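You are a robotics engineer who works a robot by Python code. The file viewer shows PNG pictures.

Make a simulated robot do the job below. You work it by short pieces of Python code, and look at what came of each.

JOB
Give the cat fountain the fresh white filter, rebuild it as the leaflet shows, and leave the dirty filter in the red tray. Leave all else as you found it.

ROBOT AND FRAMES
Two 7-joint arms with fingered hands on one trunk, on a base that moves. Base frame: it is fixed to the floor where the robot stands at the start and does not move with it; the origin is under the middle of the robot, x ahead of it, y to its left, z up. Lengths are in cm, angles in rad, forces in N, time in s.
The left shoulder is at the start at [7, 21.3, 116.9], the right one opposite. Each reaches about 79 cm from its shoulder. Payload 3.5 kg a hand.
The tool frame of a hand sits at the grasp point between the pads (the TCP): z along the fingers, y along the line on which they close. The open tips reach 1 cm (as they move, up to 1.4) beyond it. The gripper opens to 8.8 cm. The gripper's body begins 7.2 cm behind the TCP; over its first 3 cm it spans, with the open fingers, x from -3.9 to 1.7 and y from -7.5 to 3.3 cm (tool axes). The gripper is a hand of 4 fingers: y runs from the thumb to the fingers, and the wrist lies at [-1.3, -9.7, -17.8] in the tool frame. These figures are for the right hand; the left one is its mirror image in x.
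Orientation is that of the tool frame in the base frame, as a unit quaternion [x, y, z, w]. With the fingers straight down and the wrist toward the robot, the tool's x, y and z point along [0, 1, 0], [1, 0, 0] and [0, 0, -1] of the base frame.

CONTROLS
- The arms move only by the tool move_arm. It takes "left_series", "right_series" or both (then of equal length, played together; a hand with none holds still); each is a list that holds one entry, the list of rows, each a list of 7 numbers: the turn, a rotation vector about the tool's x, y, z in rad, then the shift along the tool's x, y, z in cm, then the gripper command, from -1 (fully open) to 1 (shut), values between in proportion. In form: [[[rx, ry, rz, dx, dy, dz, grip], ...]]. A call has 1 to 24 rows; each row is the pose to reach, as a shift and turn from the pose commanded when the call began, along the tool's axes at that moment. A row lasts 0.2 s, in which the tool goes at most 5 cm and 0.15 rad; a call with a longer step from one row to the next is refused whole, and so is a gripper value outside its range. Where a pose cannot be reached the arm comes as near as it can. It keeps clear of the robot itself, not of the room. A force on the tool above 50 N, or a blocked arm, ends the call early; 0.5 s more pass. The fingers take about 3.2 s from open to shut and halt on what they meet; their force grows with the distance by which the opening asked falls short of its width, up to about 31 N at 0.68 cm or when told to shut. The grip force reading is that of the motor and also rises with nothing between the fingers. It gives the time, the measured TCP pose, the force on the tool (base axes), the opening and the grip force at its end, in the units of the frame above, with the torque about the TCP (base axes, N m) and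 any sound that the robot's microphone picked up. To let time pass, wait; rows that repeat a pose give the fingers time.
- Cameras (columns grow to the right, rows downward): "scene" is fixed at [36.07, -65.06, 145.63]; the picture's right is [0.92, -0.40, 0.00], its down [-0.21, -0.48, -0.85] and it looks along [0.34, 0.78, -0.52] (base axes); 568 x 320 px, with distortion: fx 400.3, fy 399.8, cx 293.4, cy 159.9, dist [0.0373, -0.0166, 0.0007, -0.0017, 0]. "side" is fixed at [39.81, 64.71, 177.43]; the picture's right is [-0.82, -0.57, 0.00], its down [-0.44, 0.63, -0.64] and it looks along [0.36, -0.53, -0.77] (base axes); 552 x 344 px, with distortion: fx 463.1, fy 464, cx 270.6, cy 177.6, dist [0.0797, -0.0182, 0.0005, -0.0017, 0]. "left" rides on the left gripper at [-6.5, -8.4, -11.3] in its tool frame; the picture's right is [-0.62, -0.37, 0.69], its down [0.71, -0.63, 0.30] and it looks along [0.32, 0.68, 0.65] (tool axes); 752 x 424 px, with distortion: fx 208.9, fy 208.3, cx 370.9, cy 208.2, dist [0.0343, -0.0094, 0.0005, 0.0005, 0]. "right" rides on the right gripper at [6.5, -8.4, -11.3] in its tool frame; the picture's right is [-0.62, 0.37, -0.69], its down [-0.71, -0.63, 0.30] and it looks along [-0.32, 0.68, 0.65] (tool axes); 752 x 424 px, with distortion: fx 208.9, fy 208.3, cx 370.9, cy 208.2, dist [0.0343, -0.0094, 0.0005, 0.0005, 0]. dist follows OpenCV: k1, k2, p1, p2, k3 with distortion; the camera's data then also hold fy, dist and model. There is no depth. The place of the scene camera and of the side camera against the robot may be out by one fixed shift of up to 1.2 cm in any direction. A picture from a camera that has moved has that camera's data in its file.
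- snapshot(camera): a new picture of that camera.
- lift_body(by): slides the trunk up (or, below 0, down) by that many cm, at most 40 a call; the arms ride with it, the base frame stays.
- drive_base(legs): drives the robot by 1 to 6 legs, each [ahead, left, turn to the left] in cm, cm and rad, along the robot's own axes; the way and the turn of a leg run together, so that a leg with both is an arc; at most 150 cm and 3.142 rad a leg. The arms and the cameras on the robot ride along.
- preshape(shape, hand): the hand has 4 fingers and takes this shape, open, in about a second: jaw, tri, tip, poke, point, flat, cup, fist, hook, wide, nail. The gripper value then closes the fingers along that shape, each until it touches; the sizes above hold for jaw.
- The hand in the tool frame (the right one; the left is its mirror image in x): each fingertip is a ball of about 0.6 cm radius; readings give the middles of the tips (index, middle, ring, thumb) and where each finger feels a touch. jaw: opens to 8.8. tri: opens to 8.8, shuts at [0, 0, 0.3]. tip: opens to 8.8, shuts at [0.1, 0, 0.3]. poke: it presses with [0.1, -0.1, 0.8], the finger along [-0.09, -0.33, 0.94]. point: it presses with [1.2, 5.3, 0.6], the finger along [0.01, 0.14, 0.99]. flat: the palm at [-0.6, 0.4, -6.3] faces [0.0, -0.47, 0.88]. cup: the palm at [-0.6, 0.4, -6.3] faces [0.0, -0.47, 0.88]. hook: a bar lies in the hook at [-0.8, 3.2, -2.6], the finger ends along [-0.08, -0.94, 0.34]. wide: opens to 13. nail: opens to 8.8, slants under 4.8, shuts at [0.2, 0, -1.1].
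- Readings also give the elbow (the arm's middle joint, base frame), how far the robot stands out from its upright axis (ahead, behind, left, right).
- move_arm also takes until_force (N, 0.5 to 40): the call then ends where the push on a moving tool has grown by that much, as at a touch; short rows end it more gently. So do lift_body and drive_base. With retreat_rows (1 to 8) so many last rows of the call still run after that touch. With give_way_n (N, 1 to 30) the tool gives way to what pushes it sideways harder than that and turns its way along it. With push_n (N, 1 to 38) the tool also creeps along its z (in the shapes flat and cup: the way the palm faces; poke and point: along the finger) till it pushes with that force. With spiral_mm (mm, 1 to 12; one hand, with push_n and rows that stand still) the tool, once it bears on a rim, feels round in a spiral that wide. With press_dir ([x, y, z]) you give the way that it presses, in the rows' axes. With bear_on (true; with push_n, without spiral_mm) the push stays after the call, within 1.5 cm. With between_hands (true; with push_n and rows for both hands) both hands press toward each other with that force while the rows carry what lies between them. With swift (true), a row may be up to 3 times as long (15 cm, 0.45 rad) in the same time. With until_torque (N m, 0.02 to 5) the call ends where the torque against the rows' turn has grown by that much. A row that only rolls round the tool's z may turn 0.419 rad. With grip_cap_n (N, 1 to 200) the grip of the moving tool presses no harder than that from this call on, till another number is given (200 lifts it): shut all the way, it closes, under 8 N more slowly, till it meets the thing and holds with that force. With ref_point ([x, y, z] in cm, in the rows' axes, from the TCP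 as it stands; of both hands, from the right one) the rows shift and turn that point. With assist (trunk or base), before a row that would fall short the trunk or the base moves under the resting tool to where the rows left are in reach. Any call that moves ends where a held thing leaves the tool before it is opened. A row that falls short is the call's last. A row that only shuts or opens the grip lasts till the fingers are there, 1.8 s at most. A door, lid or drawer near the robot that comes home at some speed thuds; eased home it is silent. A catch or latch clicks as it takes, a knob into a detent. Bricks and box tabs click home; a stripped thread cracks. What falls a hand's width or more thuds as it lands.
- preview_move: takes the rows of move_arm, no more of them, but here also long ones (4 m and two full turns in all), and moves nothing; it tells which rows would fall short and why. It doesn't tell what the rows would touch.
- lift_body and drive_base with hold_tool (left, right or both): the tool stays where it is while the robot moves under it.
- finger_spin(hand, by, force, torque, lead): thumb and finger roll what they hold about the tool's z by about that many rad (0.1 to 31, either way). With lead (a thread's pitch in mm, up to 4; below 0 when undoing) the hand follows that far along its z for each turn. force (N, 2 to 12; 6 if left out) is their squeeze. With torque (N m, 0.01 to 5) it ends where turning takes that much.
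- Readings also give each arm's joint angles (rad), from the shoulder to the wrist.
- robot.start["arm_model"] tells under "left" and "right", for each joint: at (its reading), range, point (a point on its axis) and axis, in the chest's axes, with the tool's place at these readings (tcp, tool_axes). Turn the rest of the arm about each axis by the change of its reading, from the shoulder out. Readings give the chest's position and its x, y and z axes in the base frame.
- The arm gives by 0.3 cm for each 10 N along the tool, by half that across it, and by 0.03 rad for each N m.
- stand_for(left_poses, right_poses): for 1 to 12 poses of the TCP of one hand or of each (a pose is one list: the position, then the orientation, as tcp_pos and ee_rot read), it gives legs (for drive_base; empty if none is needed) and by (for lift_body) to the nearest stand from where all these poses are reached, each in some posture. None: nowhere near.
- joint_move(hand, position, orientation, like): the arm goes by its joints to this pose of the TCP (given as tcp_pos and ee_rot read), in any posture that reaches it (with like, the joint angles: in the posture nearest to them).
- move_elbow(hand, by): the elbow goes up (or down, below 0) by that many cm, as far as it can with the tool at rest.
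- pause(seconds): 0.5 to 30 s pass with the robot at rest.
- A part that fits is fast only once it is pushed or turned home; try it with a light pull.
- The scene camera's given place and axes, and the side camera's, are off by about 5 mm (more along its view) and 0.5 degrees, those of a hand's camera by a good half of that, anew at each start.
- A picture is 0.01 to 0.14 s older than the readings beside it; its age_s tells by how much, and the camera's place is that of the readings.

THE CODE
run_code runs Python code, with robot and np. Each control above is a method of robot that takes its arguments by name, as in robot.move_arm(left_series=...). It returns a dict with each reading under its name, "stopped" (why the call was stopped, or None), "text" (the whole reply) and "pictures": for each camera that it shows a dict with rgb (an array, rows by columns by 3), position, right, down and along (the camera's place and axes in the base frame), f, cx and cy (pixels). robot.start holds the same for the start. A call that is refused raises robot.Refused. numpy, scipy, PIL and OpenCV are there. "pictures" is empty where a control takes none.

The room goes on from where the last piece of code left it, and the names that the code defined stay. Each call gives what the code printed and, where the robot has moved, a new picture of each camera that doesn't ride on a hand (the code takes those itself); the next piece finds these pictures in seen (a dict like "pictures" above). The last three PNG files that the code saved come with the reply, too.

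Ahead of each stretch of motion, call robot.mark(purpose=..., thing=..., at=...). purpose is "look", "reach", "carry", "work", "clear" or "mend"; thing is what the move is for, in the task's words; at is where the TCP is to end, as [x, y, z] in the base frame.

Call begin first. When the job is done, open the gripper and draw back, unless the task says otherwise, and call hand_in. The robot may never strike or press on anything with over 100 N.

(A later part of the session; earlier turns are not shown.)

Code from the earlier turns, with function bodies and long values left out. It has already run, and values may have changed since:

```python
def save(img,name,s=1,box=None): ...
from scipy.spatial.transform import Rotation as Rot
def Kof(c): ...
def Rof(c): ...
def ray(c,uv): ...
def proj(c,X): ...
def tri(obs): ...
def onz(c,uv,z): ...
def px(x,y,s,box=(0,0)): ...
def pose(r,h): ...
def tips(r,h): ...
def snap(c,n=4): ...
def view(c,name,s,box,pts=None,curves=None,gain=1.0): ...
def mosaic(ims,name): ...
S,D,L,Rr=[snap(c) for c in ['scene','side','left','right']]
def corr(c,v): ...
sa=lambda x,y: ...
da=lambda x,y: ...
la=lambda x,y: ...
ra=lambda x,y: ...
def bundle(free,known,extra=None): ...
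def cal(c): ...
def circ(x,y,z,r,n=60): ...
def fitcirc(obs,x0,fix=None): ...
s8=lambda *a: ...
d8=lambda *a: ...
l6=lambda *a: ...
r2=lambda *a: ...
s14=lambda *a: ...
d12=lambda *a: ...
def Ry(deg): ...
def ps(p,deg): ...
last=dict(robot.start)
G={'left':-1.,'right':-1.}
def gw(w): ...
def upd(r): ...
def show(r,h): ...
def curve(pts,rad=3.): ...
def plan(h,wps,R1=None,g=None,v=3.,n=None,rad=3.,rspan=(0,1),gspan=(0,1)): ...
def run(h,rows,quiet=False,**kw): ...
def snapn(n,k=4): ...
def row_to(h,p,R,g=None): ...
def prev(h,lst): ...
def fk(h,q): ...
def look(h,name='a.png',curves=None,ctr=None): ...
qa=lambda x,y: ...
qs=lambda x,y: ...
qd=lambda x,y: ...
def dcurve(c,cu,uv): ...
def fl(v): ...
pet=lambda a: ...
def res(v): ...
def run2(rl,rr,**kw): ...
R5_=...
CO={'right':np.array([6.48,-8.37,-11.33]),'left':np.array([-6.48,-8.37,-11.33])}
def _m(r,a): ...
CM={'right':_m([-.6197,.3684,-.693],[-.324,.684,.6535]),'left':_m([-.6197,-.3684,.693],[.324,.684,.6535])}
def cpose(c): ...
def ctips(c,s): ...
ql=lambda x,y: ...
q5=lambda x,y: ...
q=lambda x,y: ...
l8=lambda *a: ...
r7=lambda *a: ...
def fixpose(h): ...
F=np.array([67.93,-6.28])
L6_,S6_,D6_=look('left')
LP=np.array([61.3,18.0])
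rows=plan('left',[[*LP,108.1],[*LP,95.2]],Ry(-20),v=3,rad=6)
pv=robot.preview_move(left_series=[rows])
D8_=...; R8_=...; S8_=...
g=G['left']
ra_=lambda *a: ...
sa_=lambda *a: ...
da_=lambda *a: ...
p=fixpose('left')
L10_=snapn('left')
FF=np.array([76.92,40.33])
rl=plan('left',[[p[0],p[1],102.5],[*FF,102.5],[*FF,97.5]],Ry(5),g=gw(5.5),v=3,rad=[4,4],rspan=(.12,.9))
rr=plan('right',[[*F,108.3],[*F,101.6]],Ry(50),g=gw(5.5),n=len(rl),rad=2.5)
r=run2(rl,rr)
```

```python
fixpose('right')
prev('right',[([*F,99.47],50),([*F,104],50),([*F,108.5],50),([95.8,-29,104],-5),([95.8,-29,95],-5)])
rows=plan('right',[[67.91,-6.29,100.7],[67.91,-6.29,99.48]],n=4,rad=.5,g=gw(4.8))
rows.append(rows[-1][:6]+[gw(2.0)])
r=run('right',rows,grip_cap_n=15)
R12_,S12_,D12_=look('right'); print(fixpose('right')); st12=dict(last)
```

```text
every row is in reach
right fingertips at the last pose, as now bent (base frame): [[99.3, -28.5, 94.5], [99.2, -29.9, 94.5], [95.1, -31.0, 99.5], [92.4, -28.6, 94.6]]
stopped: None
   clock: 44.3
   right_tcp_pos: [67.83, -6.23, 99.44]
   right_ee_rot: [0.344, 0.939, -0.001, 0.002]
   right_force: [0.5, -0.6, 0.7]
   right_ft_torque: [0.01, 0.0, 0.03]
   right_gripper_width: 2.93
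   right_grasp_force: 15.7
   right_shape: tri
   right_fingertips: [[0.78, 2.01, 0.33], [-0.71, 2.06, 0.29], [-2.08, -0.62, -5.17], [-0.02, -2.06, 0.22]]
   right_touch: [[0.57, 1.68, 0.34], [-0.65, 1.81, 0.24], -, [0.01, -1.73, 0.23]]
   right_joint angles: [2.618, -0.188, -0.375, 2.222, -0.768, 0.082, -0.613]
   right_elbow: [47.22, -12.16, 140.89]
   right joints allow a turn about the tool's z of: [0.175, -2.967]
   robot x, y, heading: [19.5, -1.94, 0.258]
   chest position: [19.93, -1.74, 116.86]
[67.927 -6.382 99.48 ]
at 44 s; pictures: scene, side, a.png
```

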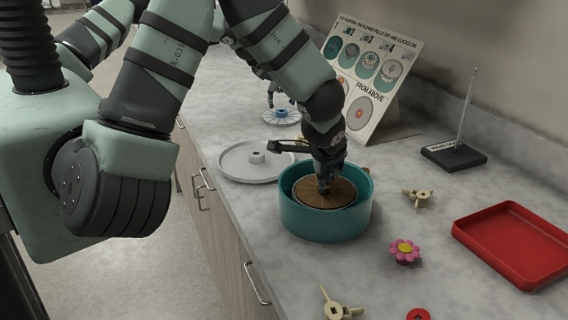

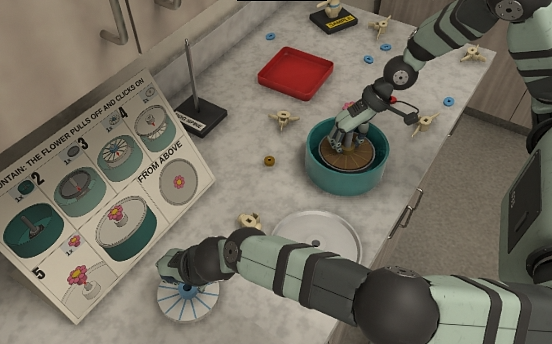

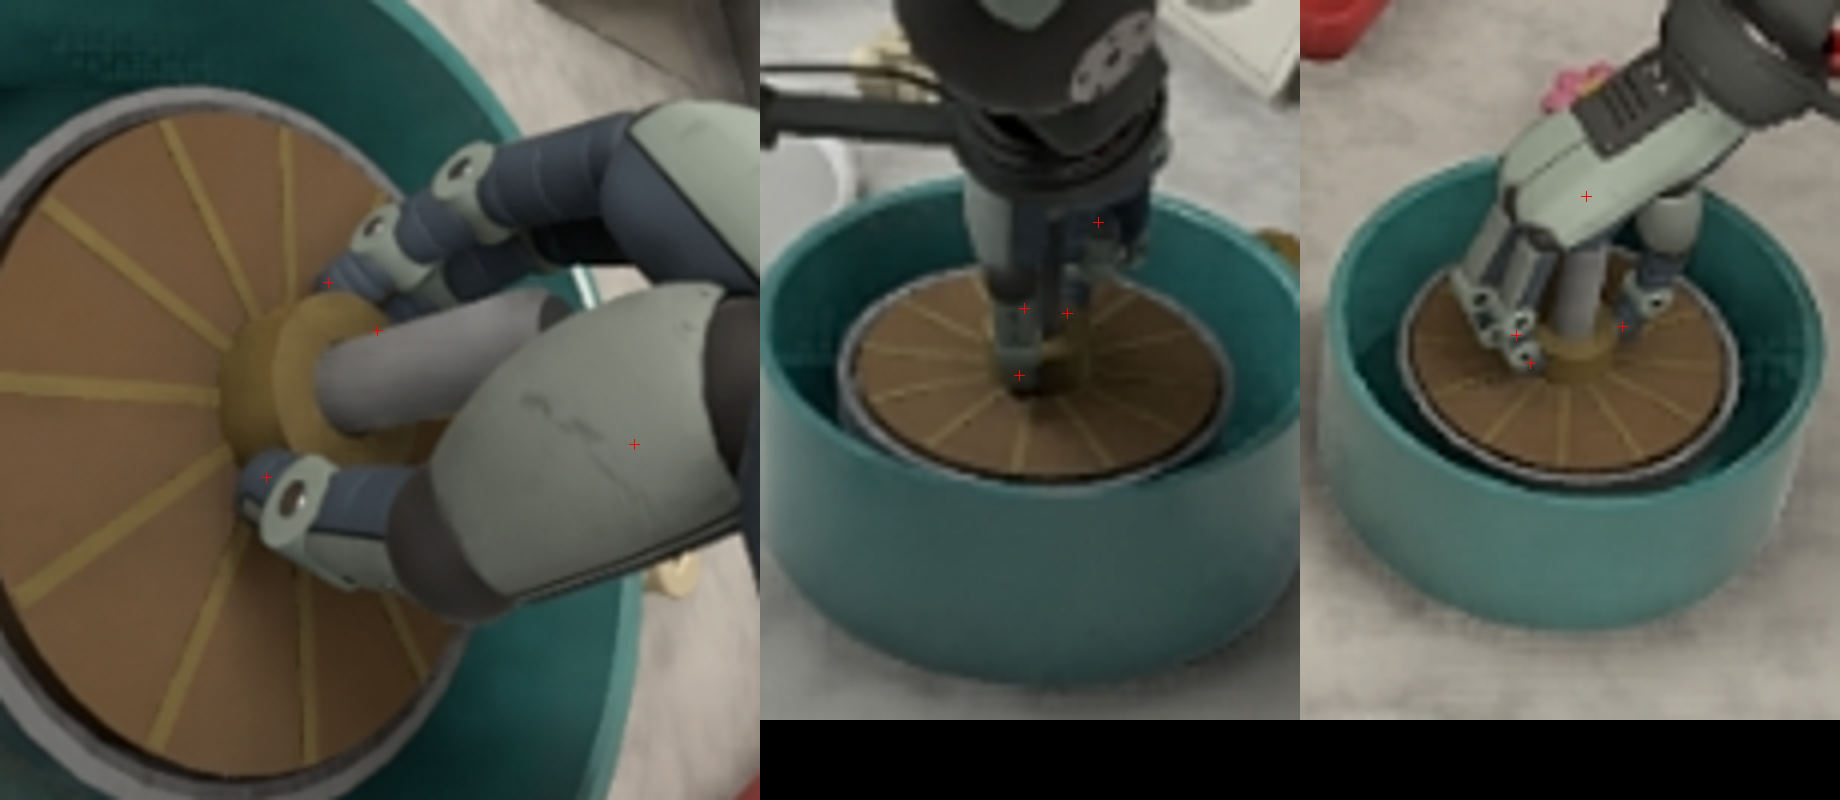

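```python
robot.mark(purpose='carry',thing='dirty filter',at=[96.2,-29.2,94.9])
p,_=pose(last,'right')
rows=plan('right',[[p[0],p[1]+.04,108.6]],n=12)
pv=robot.preview_move(right_series=[rows]); print(pv['text'])
if 'every row' in pv['text']:
    r=run('right',rows,until_force=6)
    R13_,S13_,D13_=look('right'); print(fixpose('right'))
def sq(x,y,z,h,a):
    t=np.linspace(-h,h,20); P_=np.vstack([np.c_[t,t*0+h],np.c_[t,t*0-h],np.c_[t*0+h,t],np.c_[t*0-h,t]]); c,s=np.cos(a),np.sin(a)
    return np.c_[P_@np.array([[c,s],[-s,c]])+[x,y],np.full(80,z)]
TP=np.array([96.4,-29.3]); cv_=[sq(*TP,94.7,8.5,.07),circ(*TP,92.7,6)]
mosaic([view(cal(S),None,7,(440,190,568,300),None,cv_,gain=2),view(cal(D),None,9,(245,35,345,110),None,cv_,gain=2)],'b.png')
```

```text
every row is in reach
right fingertips at the last pose, as now bent (base frame): [[68.5, -4.3, 108.2], [69.8, -5.2, 108.2], [69.1, -8.1, 113.6], [66.6, -7.8, 108.3]]
stopped: None
   clock: 48.4
   right_tcp_pos: [67.99, -6.25, 108.54]
   right_ee_rot: [0.345, 0.939, -0.001, 0.001]
   right_force: [0.7, -0.7, -0.6]
   right_ft_torque: [-0.03, -0.02, -0.02]
   right_gripper_width: 2.81
   right_grasp_force: 14.7
   right_shape: tri
   right_fingertips: [[0.78, 2.01, 0.33], [-0.71, 2.06, 0.29], [-2.07, -0.4, -5.46], [0.11, -2.04, 0.18]]
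   right_touch: [[0.51, 1.69, 0.25], [-0.73, 1.67, 0.32], -, [0.02, -1.67, 0.19]]
   right_joint angles: [2.864, -0.215, -0.396, 2.155, -0.794, -0.199, -0.468]
   right_elbow: [40.9, -12.66, 144.35]
   right joints allow a turn about the tool's z of: [0.175, -1.745]
   robot x, y, heading: [19.5, -1.94, 0.258]
   chest position: [19.9, -1.75, 116.86]
[ 67.924  -6.263 108.588]
at 48 s; pictures: scene, side, a.png, b.png
```

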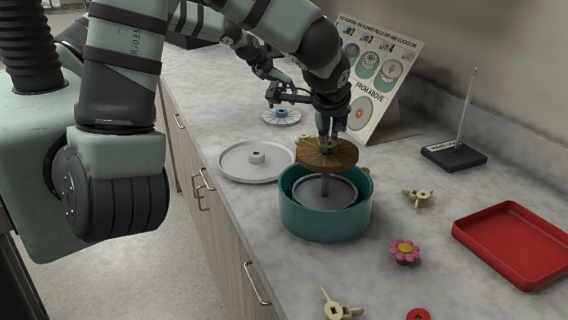

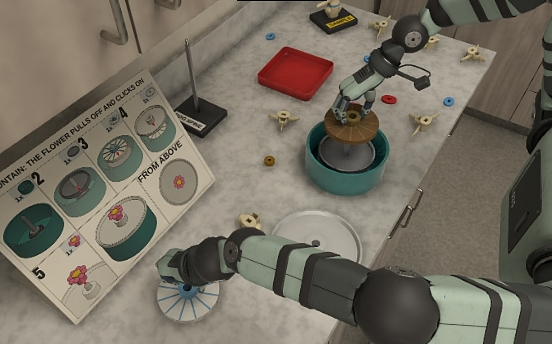

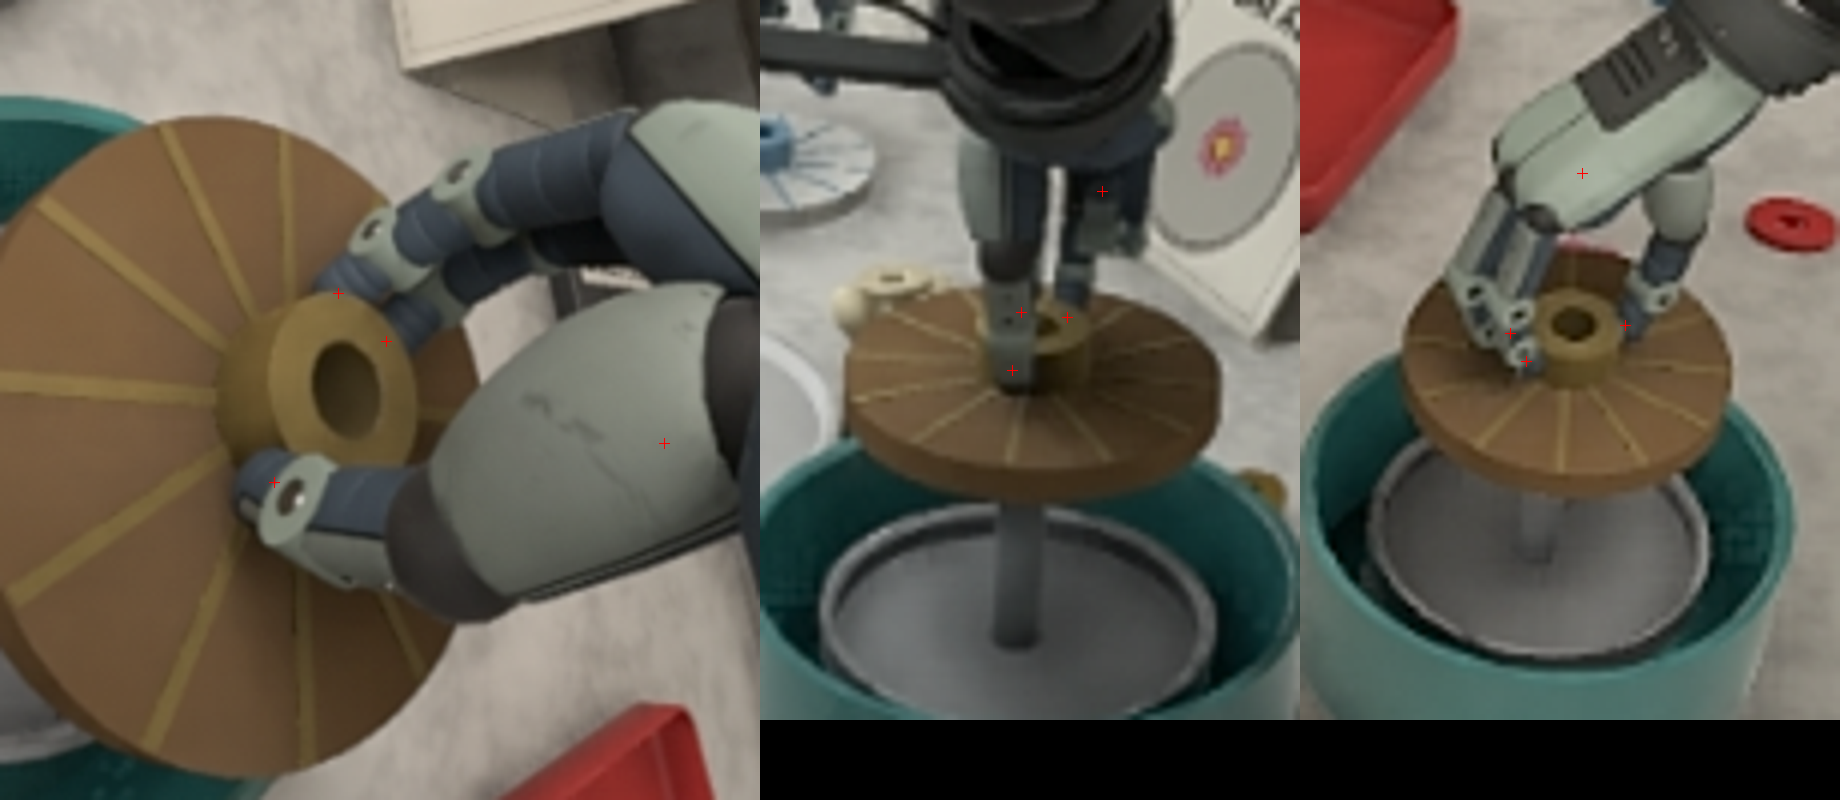

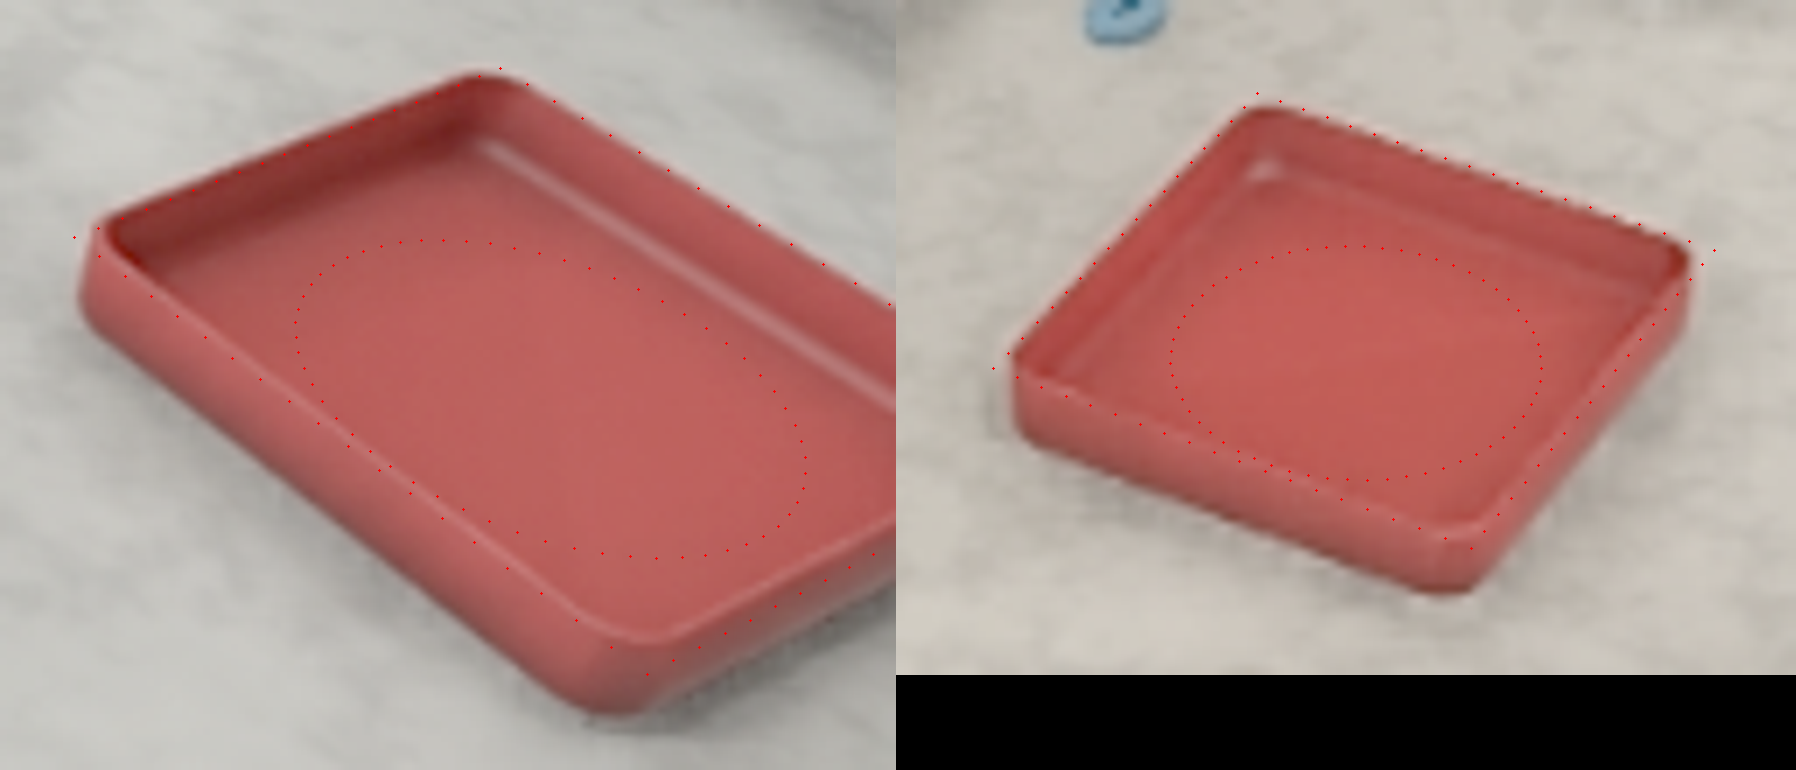

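```python
TP=np.array([96.3,-29.1])
rows=plan('right',[[80,-16,108.4],[*TP,104.5],[*TP,95.9]],Ry(0),v=3.2,rad=[6,5],rspan=(.05,.85))
pv=robot.preview_move(right_series=[rows]); print(len(rows),pv['text'])
if 'every row' in pv['text']:
    r=run('right',rows,quiet=True)
    if r['stopped'] is None and r['right_grasp_force']>8:
        g=G['right']
        r=run('right',[[0,0,0,0,0,z,g] for z in [.35,.6,.8,.95,1.1,1.25,1.4,1.55,1.7,1.85]],until_force=3)
    _=look('right'); print(fixpose('right'))
```

```text
19 every row is in reach
right fingertips at the last pose, as now bent (base frame): [[98.4, -28.1, 95.5], [98.5, -29.6, 95.5], [96.0, -31.1, 101.2], [94.3, -28.9, 95.6]]
None [96.38, -28.95, 95.73] [0.4, 0.1, -1.4] 2.81 15.0 []
stopped: stopped in row 7 (right hand): the force on the tool changed by as much as was asked; the commanded pose now lies on the row's line, as far along as the tool got
   clock: 55.0
   right_tcp_pos: [96.43, -28.93, 94.95]
   right_ee_rot: [0.705, 0.709, 0.004, -0.001]
   right_force: [0.6, 0.4, 1.9]
   right_ft_torque: [0.02, 0.05, 0.02]
   right_gripper_width: 2.81
   right_grasp_force: 15.1
   right_shape: tri
   right_fingertips: [[0.78, 2.01, 0.33], [-0.71, 2.06, 0.29], [-2.07, -0.4, -5.46], [0.03, -2.0, 0.22]]
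   right_touch: [[0.59, 1.72, 0.29], [-0.7, 1.7, 0.32], -, [-0.02, -1.68, 0.21]]
   right_joint angles: [1.96, 0.351, -0.401, 0.885, -0.354, -0.363, 0.117]
   right_elbow: [60.1, -24.77, 124.78]
   right joints allow a turn about the tool's z of: [1.047, -0.349]
   robot x, y, heading: [19.5, -1.94, 0.258]
   chest position: [20.05, -1.79, 116.73]
   stopped in row 7 (right hand): the force on the tool changed by as much as was asked; the commanded pose now lies on the row's line, as far along as the tool got
[ 96.447 -28.947  94.913]
at 55 s; pictures: scene, side, a.png
```

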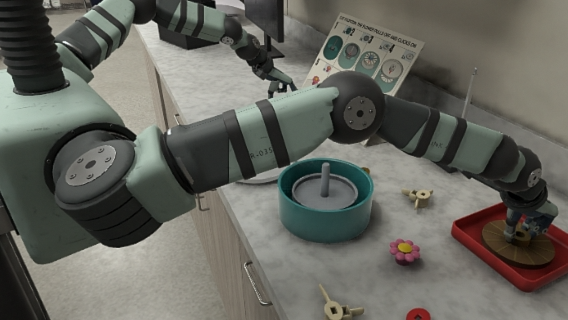

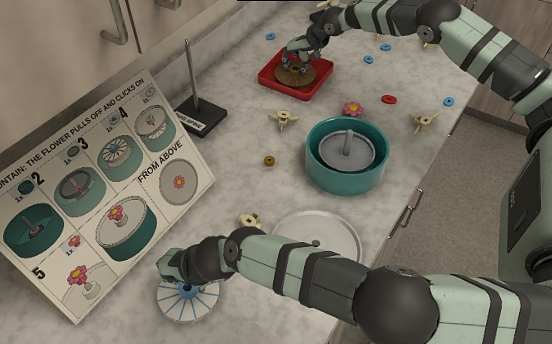

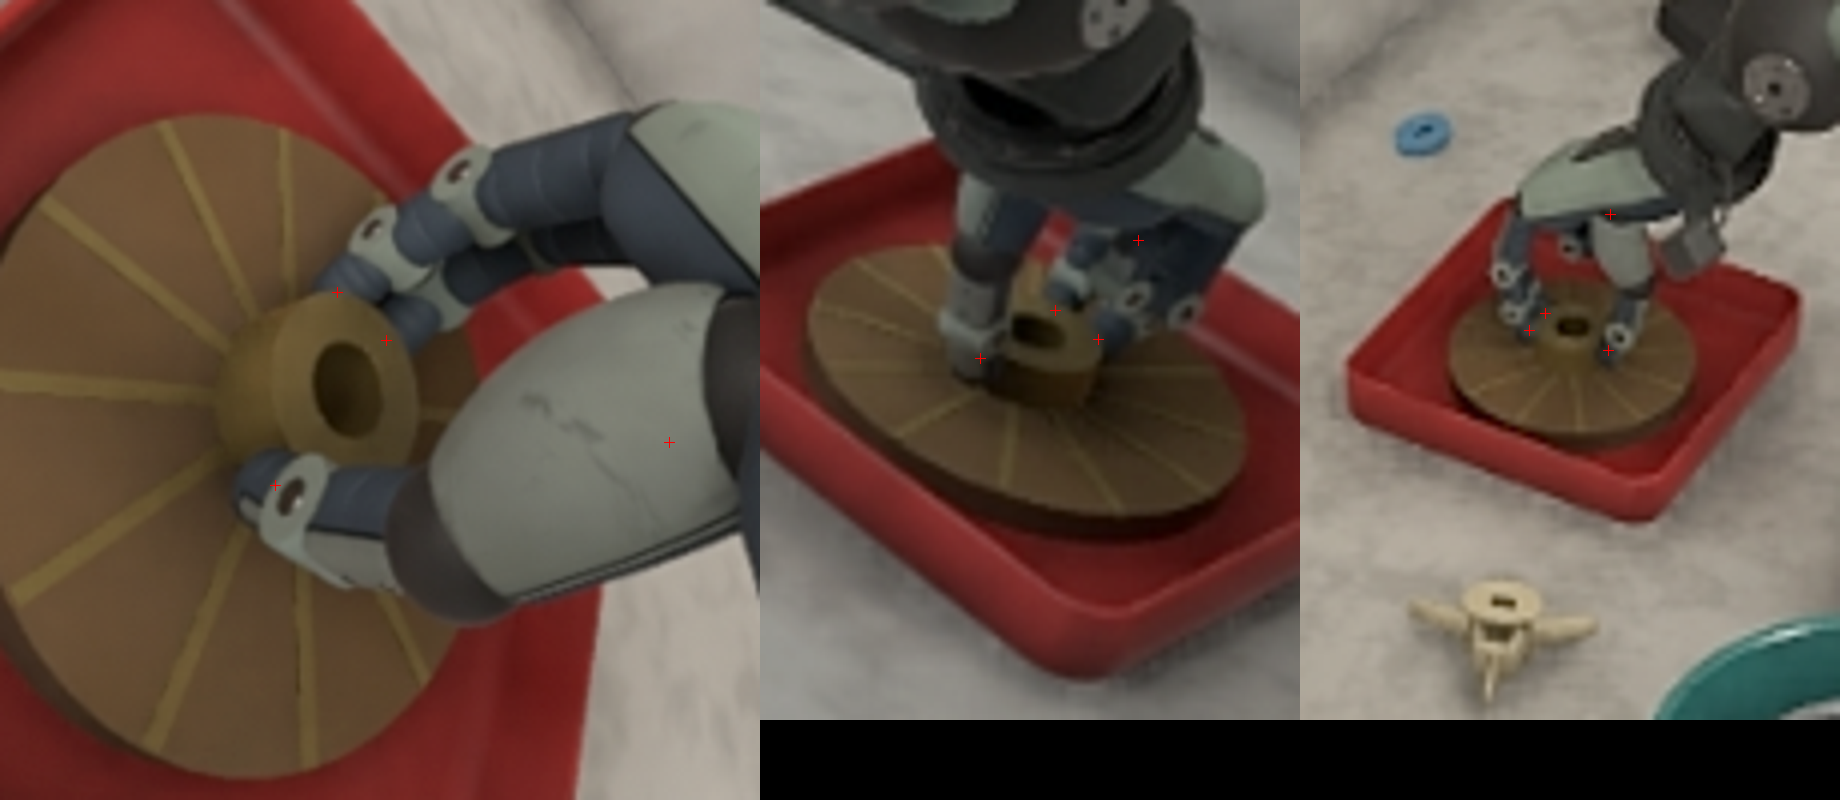

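```python
def fakecam(h,p,R,ref):
    q=dict(ref); q['position']=np.array(p)+R@CO[h]; q['right'],q['down'],q['along']=CM[h]@R.T; return cal(q)
for y in [55,63,70,80]:
    print(y,proj(fakecam('right',[75,-23.6,98.5],Ry(y),R5_),[[*F,104.3],[*F,108],[*F,98]]).round().tolist())
robot.mark(purpose='clear',thing='dirty filter',at=[75,-23.6,98.5])
run('right',[[0,0,0,0,0,0,gw(5.0)]],quiet=True)
p=fixpose('right'); fixpose('left')
FF=np.array([76.93,40.35]); FP=np.array([75.0,-23.6])
robot.mark(purpose='reach',thing='fresh white filter',at=[*FF,94.5])
rr=plan('right',[[p[0],p[1],102],[*FP,102.5],[*FP,98.5]],Ry(70),g=gw(7.0),v=3,rad=[4,3.5],rspan=(.1,.95))
rl=plan('left',[[*FF,96],[*FF,94.5]],g=gw(5.0),n=len(rr),rad=.7)
r=run2(rl,rr)
if r:
    L14_,S14_,D14_=look('left',curves=[circ(*FF,93.35,6,60),circ(*FF,94.85,1.8,30)]); print(fixpose('left'))
    R14_=snapn('right'); view(cal(R14_),'b.png',2,(0,0,752,424),[[*F,104.27]])
```

```text
55 [[329.0, -61.0], [371.0, -141.0], [286.0, 28.0]]
63 [[359.0, -29.0], [401.0, -94.0], [314.0, 45.0]]
70 [[381.0, -4.0], [421.0, -58.0], [334.0, 59.0]]
80 [[406.0, 28.0], [445.0, -14.0], [360.0, 79.0]]
None [96.41, -28.89, 94.92] [0.3, 0.7, 0.9] 4.95 0.0 []
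None clock: 61.1
left_tcp_pos: [76.91, 40.4, 94.46]
left_ee_rot: [0.678, 0.735, 0.0, -0.002]
left_force: [0.0, 0.5, 0.3]
left_ft_torque: [-0.02, -0.03, 0.03]
left_gripper_width: 5.04
left_grasp_force: 0.1
left_shape: tri
left_fingertips: [[-0.71, 3.04, 0.27], [0.79, 3.12, 0.31], [2.08, -0.63, -4.62], [-0.05, -3.15, 0.3]]
left_joint angles: [2.039, 0.508, 0.588, 1.272, 0.415, -0.175, -0.791]
left_elbow: [41.19, 39.41, 126.55]
right_tcp_pos: [74.77, -23.62, 98.57]
right_ee_rot: [0.176, 0.984, -0.003, 0.0]
right_force: [-0.3, -0.4, -0.1]
right_ft_torque: [-0.02, 0.0, 0.0]
right_gripper_width: 6.99
right_grasp_force: 0.0
right_shape: tri
right_fingertips: [[0.7, 4.03, 0.32], [-0.69, 4.13, 0.34], [-2.09, -0.61, -4.7], [0.0, -4.13, 0.12]]
right_joint angles: [2.354, 0.305, -0.726, 1.634, -1.124, -0.44, -1.016]
right_elbow: [54.88, -25.64, 134.76]
left joints allow a turn about the tool's z of: [1.047, -1.222]
right joints allow a turn about the tool's z of: [1.571, -0.873]
trunk travel left (down, up): [-73.1, 10.9]
robot x, y, heading: [19.5, -1.94, 0.258]
stands out: [72.3, 26.5, 41.6, 52.2]
chest position: [19.87, -1.8, 116.87]
chest axes: [[0.9657, 0.2596, -0.0037], [-0.2596, 0.9657, 0.0003], [0.0037, 0.0007, 1.0]]
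[76.756 40.455 94.584]
at 61 s; pictures: scene, side, a.png, b.png
```

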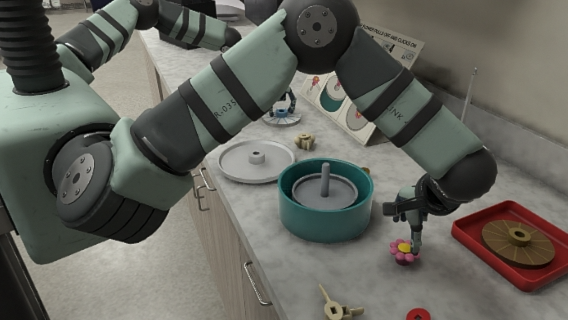

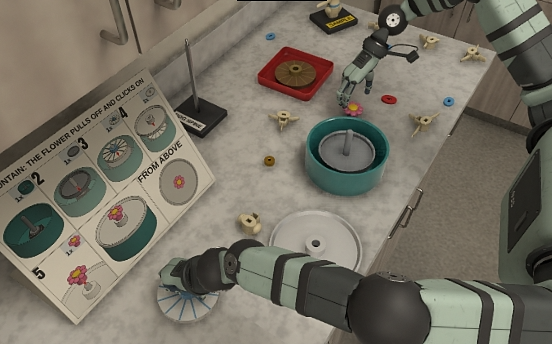

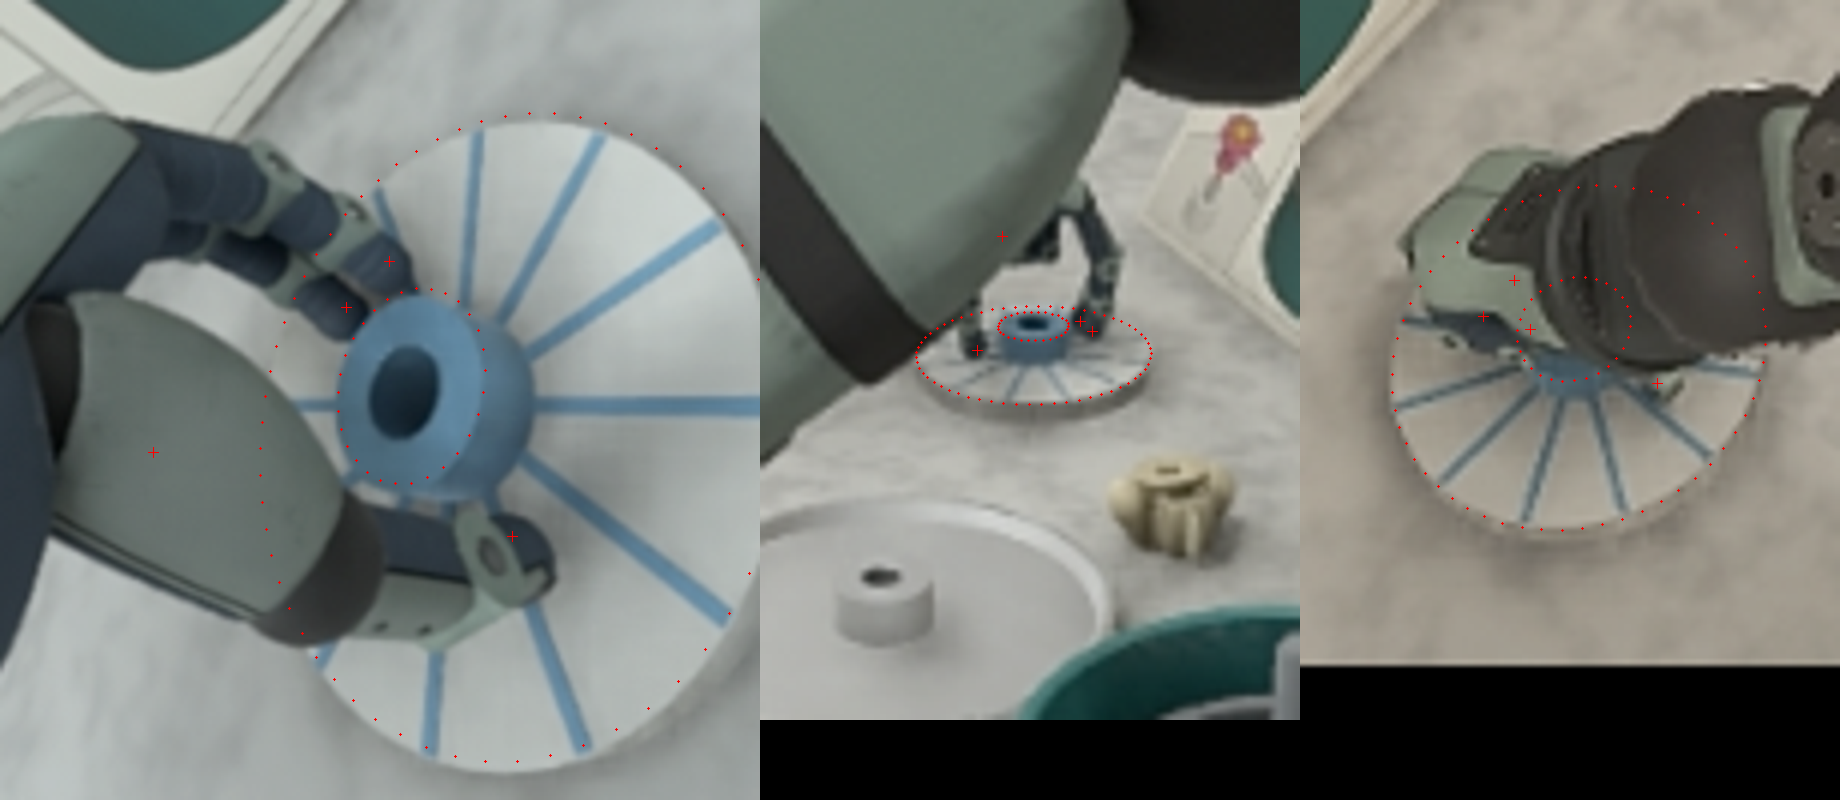

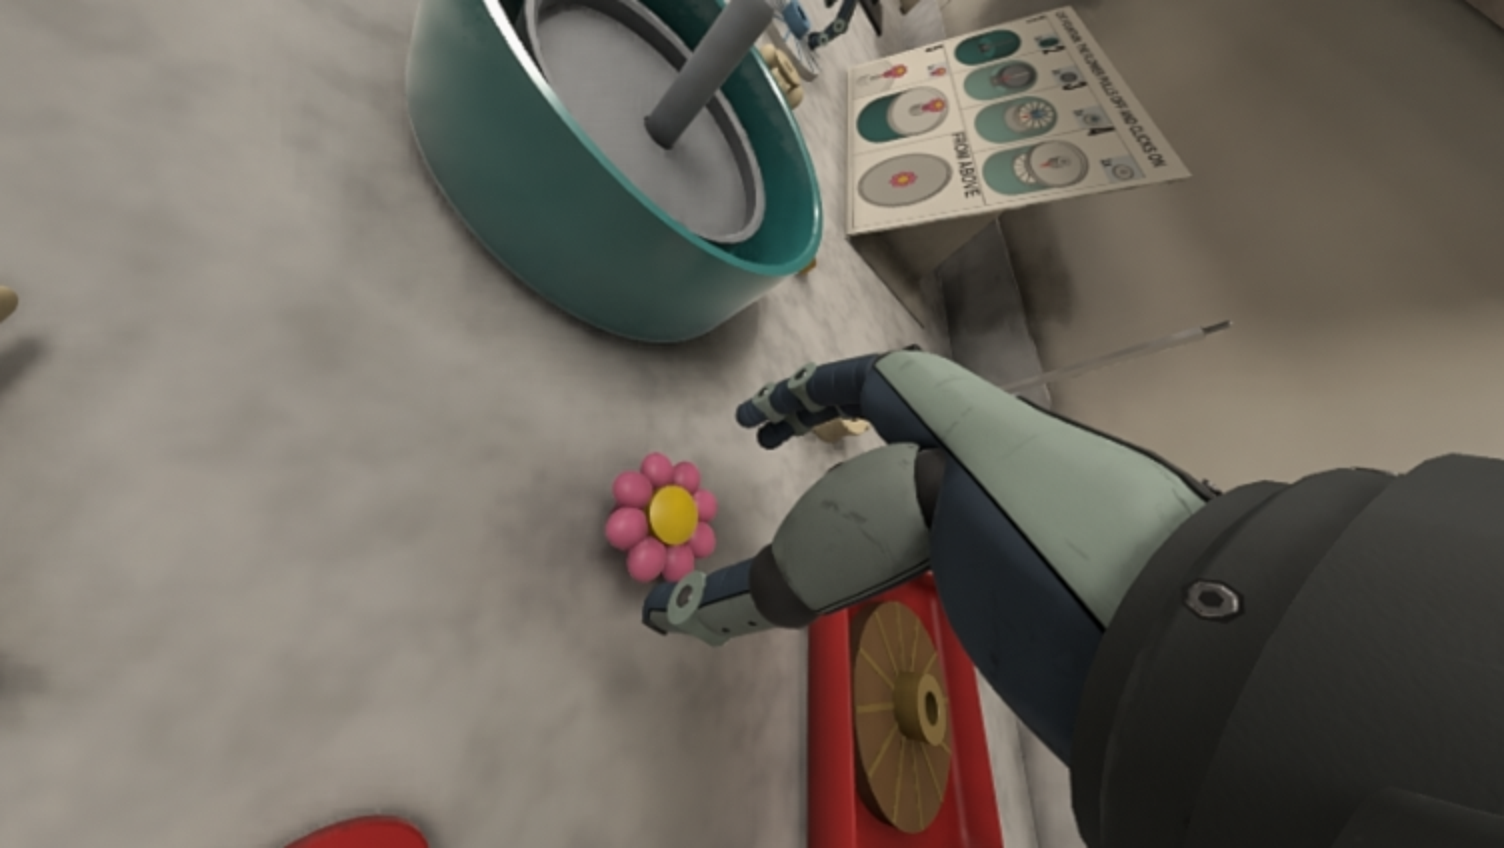

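```python
def fixpose(h):
    c=snapn(h,1); p,R=cpose(c); last[h+'_tcp_pos']=(0.5*p+0.5*np.array(raw[h])).round(3).tolist(); last[h+'_ee_rot']=Rot.from_matrix(R).as_quat().tolist(); return np.array(last[h+'_tcp_pos'])
raw={h:r[h+'_tcp_pos'] for h in G}
def upd(r):
    last.update({k:v for k,v in r.items() if k!='pictures'})
    for h in G: raw[h]=r[h+'_tcp_pos']
    return r
r=run('left',[[0,0,0,0,0,0,gw(2.0)]],grip_cap_n=15)
p=fixpose('left'); L15_=snapn('left'); print(p)
if r['left_grasp_force']>8 and 2.5<r['left_gripper_width']<3.3:
    robot.mark(purpose='carry',thing='fresh white filter',at=[*F,99.5])
    rows=plan('left',[[p[0],p[1],106],[71.5,12,109.5],[*F,109.5],[*F,107.4]],Ry(-30),v=3.6,rad=[8,8,1.8],rspan=(.1,.9))
    pv=robot.preview_move(left_series=[rows]); print(len(rows),pv['text'])
    if 'every row' in pv['text']:
        r=run('left',rows)
        p=fixpose('left'); print(p)
        cv_=[circ(*F,p[2]-1.15,6,60),circ(*F,p[2]+.33,.86,16)]
        L16_,S16_,D16_=look('left',curves=cv_)
```

```text
stopped: None
   clock: 62.6
   left_tcp_pos: [76.91, 40.39, 94.46]
   left_ee_rot: [0.678, 0.735, 0.0, -0.002]
   left_force: [0.5, 0.6, -0.6]
   left_mean force: [0.0, -0.19, -0.06]
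   left_ft_torque: [0.01, -0.02, 0.0]
   left_gripper_width: 2.87
   left_grasp_force: 11.0
   left_shape: tri
   left_fingertips: [[-0.72, 1.95, 0.31], [0.81, 1.93, 0.25], [2.08, -0.58, -5.1], [-0.07, -2.2, 0.18]]
   left_touch: [[-0.58, 1.57, 0.31], [0.56, 1.57, 0.31], -, [0.06, -1.74, 0.16]]
   left_joint angles: [2.039, 0.508, 0.588, 1.272, 0.415, -0.175, -0.791]
   left_elbow: [41.19, 39.41, 126.55]
   left joints allow a turn about the tool's z of: [1.047, -1.222]
   robot x, y, heading: [19.5, -1.94, 0.258]
   chest position: [19.87, -1.8, 116.87]
[76.803 40.428 94.545]
22 every row is in reach
left fingertips at the last pose, as now bent (base frame): [[69.4, -7.9, 107.0], [70.0, -6.6, 107.0], [68.5, -4.2, 112.4], [66.1, -5.2, 107.1]]
stopped: None
   clock: 68.3
   left_tcp_pos: [67.96, -6.23, 107.16]
   left_ee_rot: [0.865, 0.501, 0.001, 0.002]
   left_force: [0.2, 0.1, -1.8]
   left_ft_torque: [0.0, 0.0, 0.04]
   left_gripper_width: 2.8
   left_grasp_force: 14.6
   left_shape: tri
   left_fingertips: [[-0.73, 1.91, 0.33], [0.82, 1.9, 0.45], [2.05, -0.43, -5.52], [-0.07, -2.2, 0.18]]
   left_touch: [[-0.56, 1.65, 0.28], [0.56, 1.6, 0.39], -, [-0.01, -1.79, 0.19]]
   left_joint angles: [2.388, -0.145, 1.098, 1.581, 0.599, -0.213, -0.393]
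   left_elbow: [42.28, 19.45, 136.91]
   left joints allow a turn about the tool's z of: [1.571, -0.349]
   robot x, y, heading: [19.5, -1.94, 0.258]
   chest position: [19.95, -1.96, 116.83]
[ 67.896  -6.253 107.258]
at 68 s; pictures: scene, side, a.png
```

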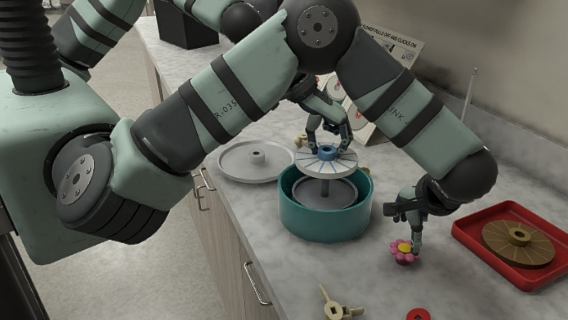

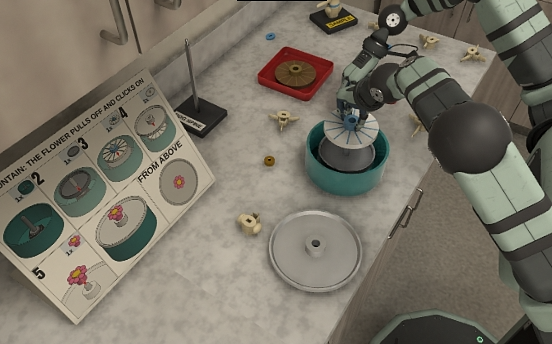

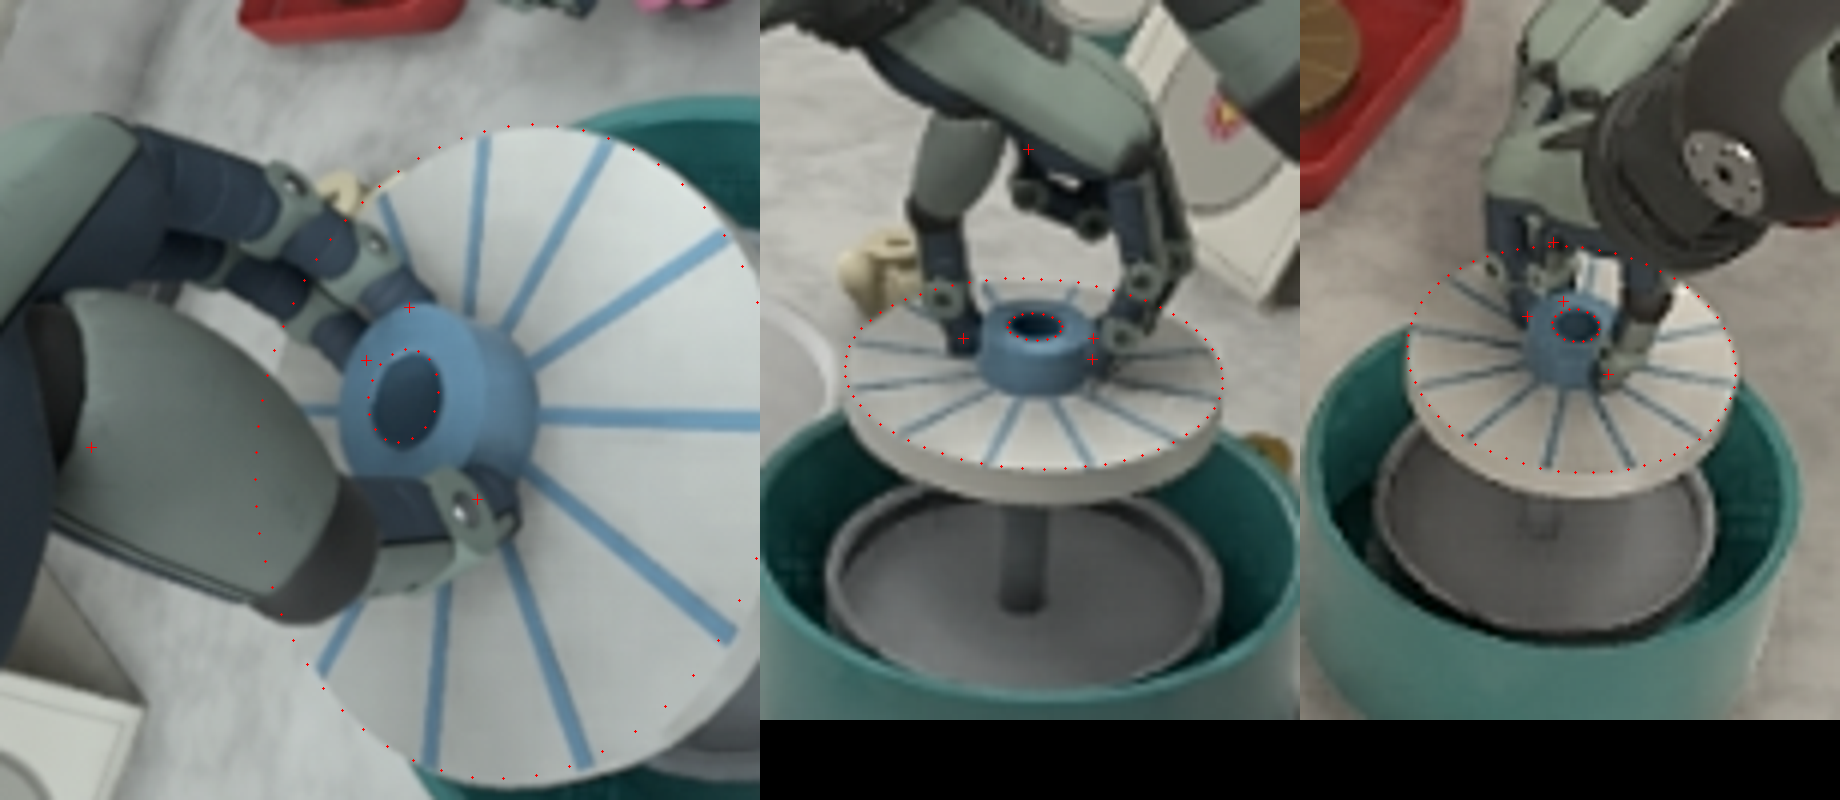

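```python
def down_rows(h,dzs,dxy=(0,0),g=None):
    _,Ra=pose(last,h); return [[0,0,0,*map(float,Ra.T@np.array([dxy[0],dxy[1],-dz])),G[h] if g is None else g] for dz in dzs]
dz=[.4,.75,1.05,1.35,1.7,2.15,2.65,3.15,3.65,4.15,4.65,5.15,5.65,6.15,6.6,6.95,7.25,7.5,7.7,7.85,8.0,8.15,8.3,8.45]
r=run('left',down_rows('left',dz,(.06,0)),until_force=4)
p=fixpose('left'); print(p)
L17_,S17_,D17_=look('left',curves=[circ(*F,98.35,6,60),circ(*F,99.8,1.8,24)])
```

```text
stopped: stopped in row 24 (left hand): the force on the tool changed by as much as was asked; the commanded pose now lies on the row's line, as far along as the tool got
   clock: 73.5
   left_tcp_pos: [68.06, -6.34, 99.37]
   left_ee_rot: [0.866, 0.499, 0.0, 0.0]
   left_force: [-0.1, -0.7, 0.6]
   left_ft_torque: [-0.01, -0.02, 0.0]
   left_gripper_width: 2.79
   left_grasp_force: 14.6
   left_shape: tri
   left_fingertips: [[-0.74, 1.89, 0.29], [0.79, 1.84, 0.33], [2.05, -0.43, -5.52], [-0.07, -2.2, 0.18]]
   left_touch: [[-0.58, 1.66, 0.3], [0.6, 1.59, 0.36], -, [-0.01, -1.78, 0.17]]
   left_joint angles: [2.25, -0.199, 1.005, 1.623, 0.534, -0.031, -0.386]
   left_elbow: [45.46, 18.6, 133.68]
   left joints allow a turn about the tool's z of: [1.571, -0.175]
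   robot x, y, heading: [19.5, -1.94, 0.258]
   chest position: [19.94, -1.98, 116.83]
   stopped in row 24 (left hand): the force on the tool changed by as much as was asked; the commanded pose now lies on the row's line, as far along as the tool got
[68.042 -6.323 99.418]
at 74 s; pictures: scene, side, a.png
```

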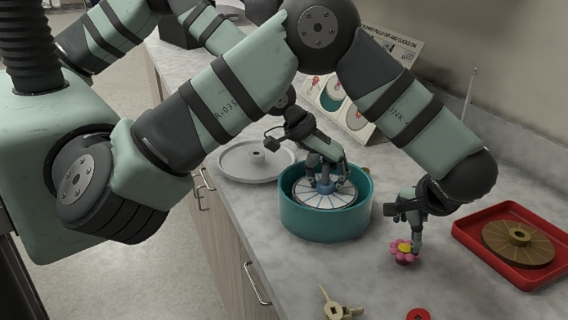

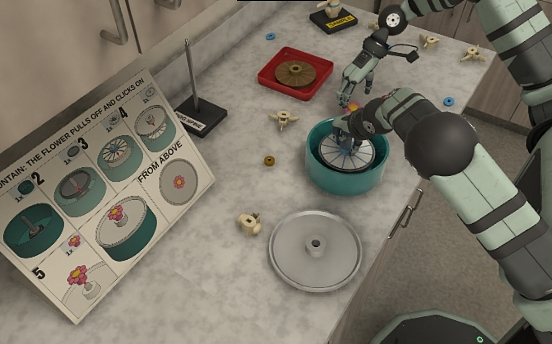

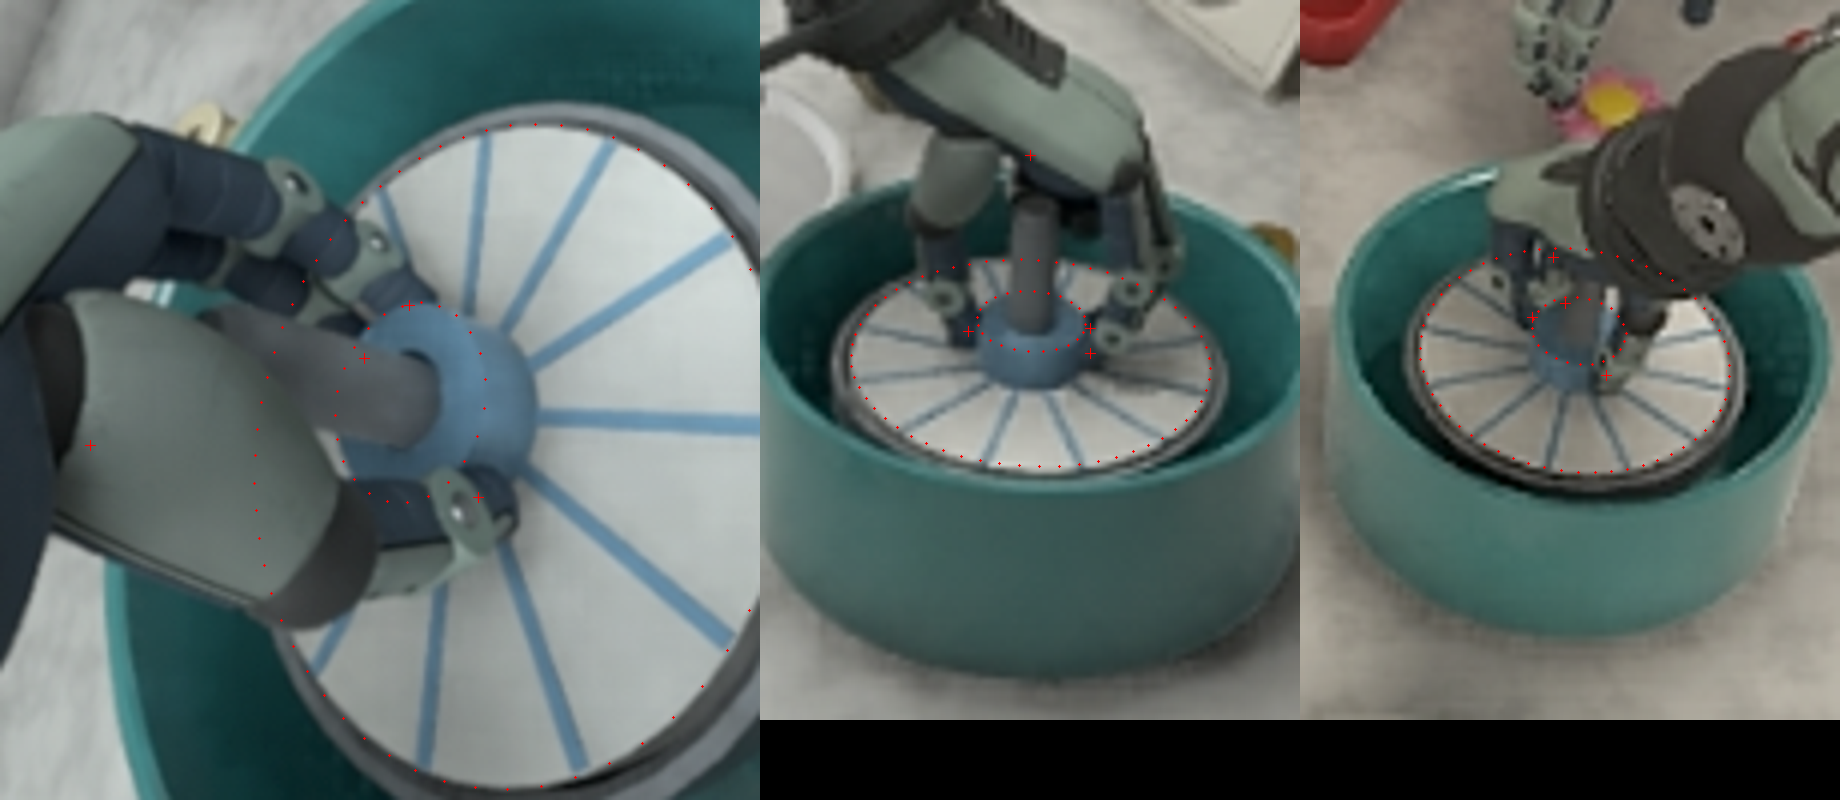

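```python
robot.mark(purpose='clear',thing='fresh white filter',at=[*F,108])
run('left',[[0,0,0,0,0,0,gw(5.0)]],quiet=True)
p=fixpose('left')
LP=np.array([61.3,18.1])
robot.mark(purpose='reach',thing='lid',at=[*LP,94.4])
rows=plan('left',[[p[0],p[1],108.5],[*LP,107],[*LP,94.5]],Ry(-20),g=gw(5.9),v=3.2,rad=[2.5,6],rspan=(.2,.8),gspan=(.3,.7))
pv=robot.preview_move(left_series=[rows]); print(len(rows),pv['text'])
if 'every row' in pv['text']:
    r=run('left',rows); p=fixpose('left'); print(p)
    L18_,S18_,D18_=look('left')
    mosaic([view(cal(k),None,5,(320,190,440,320),gain=1.1) for k in (L6_,L10_,L18_)],'b.png')
    cv_=[circ(*F,98.35,6,60),circ(*F,99.8,1.8,24),circ(*F,104.27,.55,10)]
    mosaic([view(cal(S18_),None,8,(275,145,380,225),None,cv_),view(cal(D18_),None,8,(300,110,395,200),None,cv_)],'c.png')
```

```text
None [68.1, -6.29, 99.35] [0.5, -0.3, -0.6] 4.9 0.1 []
19 every row is in reach
left fingertips at the last pose, as now bent (base frame): [[64.0, 16.4, 94.1], [64.5, 17.8, 94.1], [61.5, 20.3, 99.1], [58.3, 19.2, 94.2]]
stopped: None
   clock: 79.3
   left_tcp_pos: [61.26, 18.16, 94.4]
   left_ee_rot: [0.821, 0.571, 0.001, 0.0]
   left_force: [0.3, 0.4, 0.3]
   left_ft_torque: [-0.03, 0.01, 0.01]
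   left_gripper_width: 5.73
   left_grasp_force: 0.1
   left_shape: tri
   left_fingertips: [[-0.75, 3.51, 0.31], [0.75, 3.46, 0.29], [2.05, -0.54, -4.74], [0.01, -3.56, 0.17]]
   left_joint angles: [2.264, 0.522, 0.702, 2.196, 0.449, 0.278, -0.709]
   left_elbow: [38.3, 38.86, 132.38]
   left joints allow a turn about the tool's z of: [2.967, -2.443]
   robot x, y, heading: [19.5, -1.94, 0.258]
   chest position: [19.99, -1.91, 116.79]
[61.278 18.197 94.443]
at 79 s; pictures: scene, side, a.png, b.png, c.png
```

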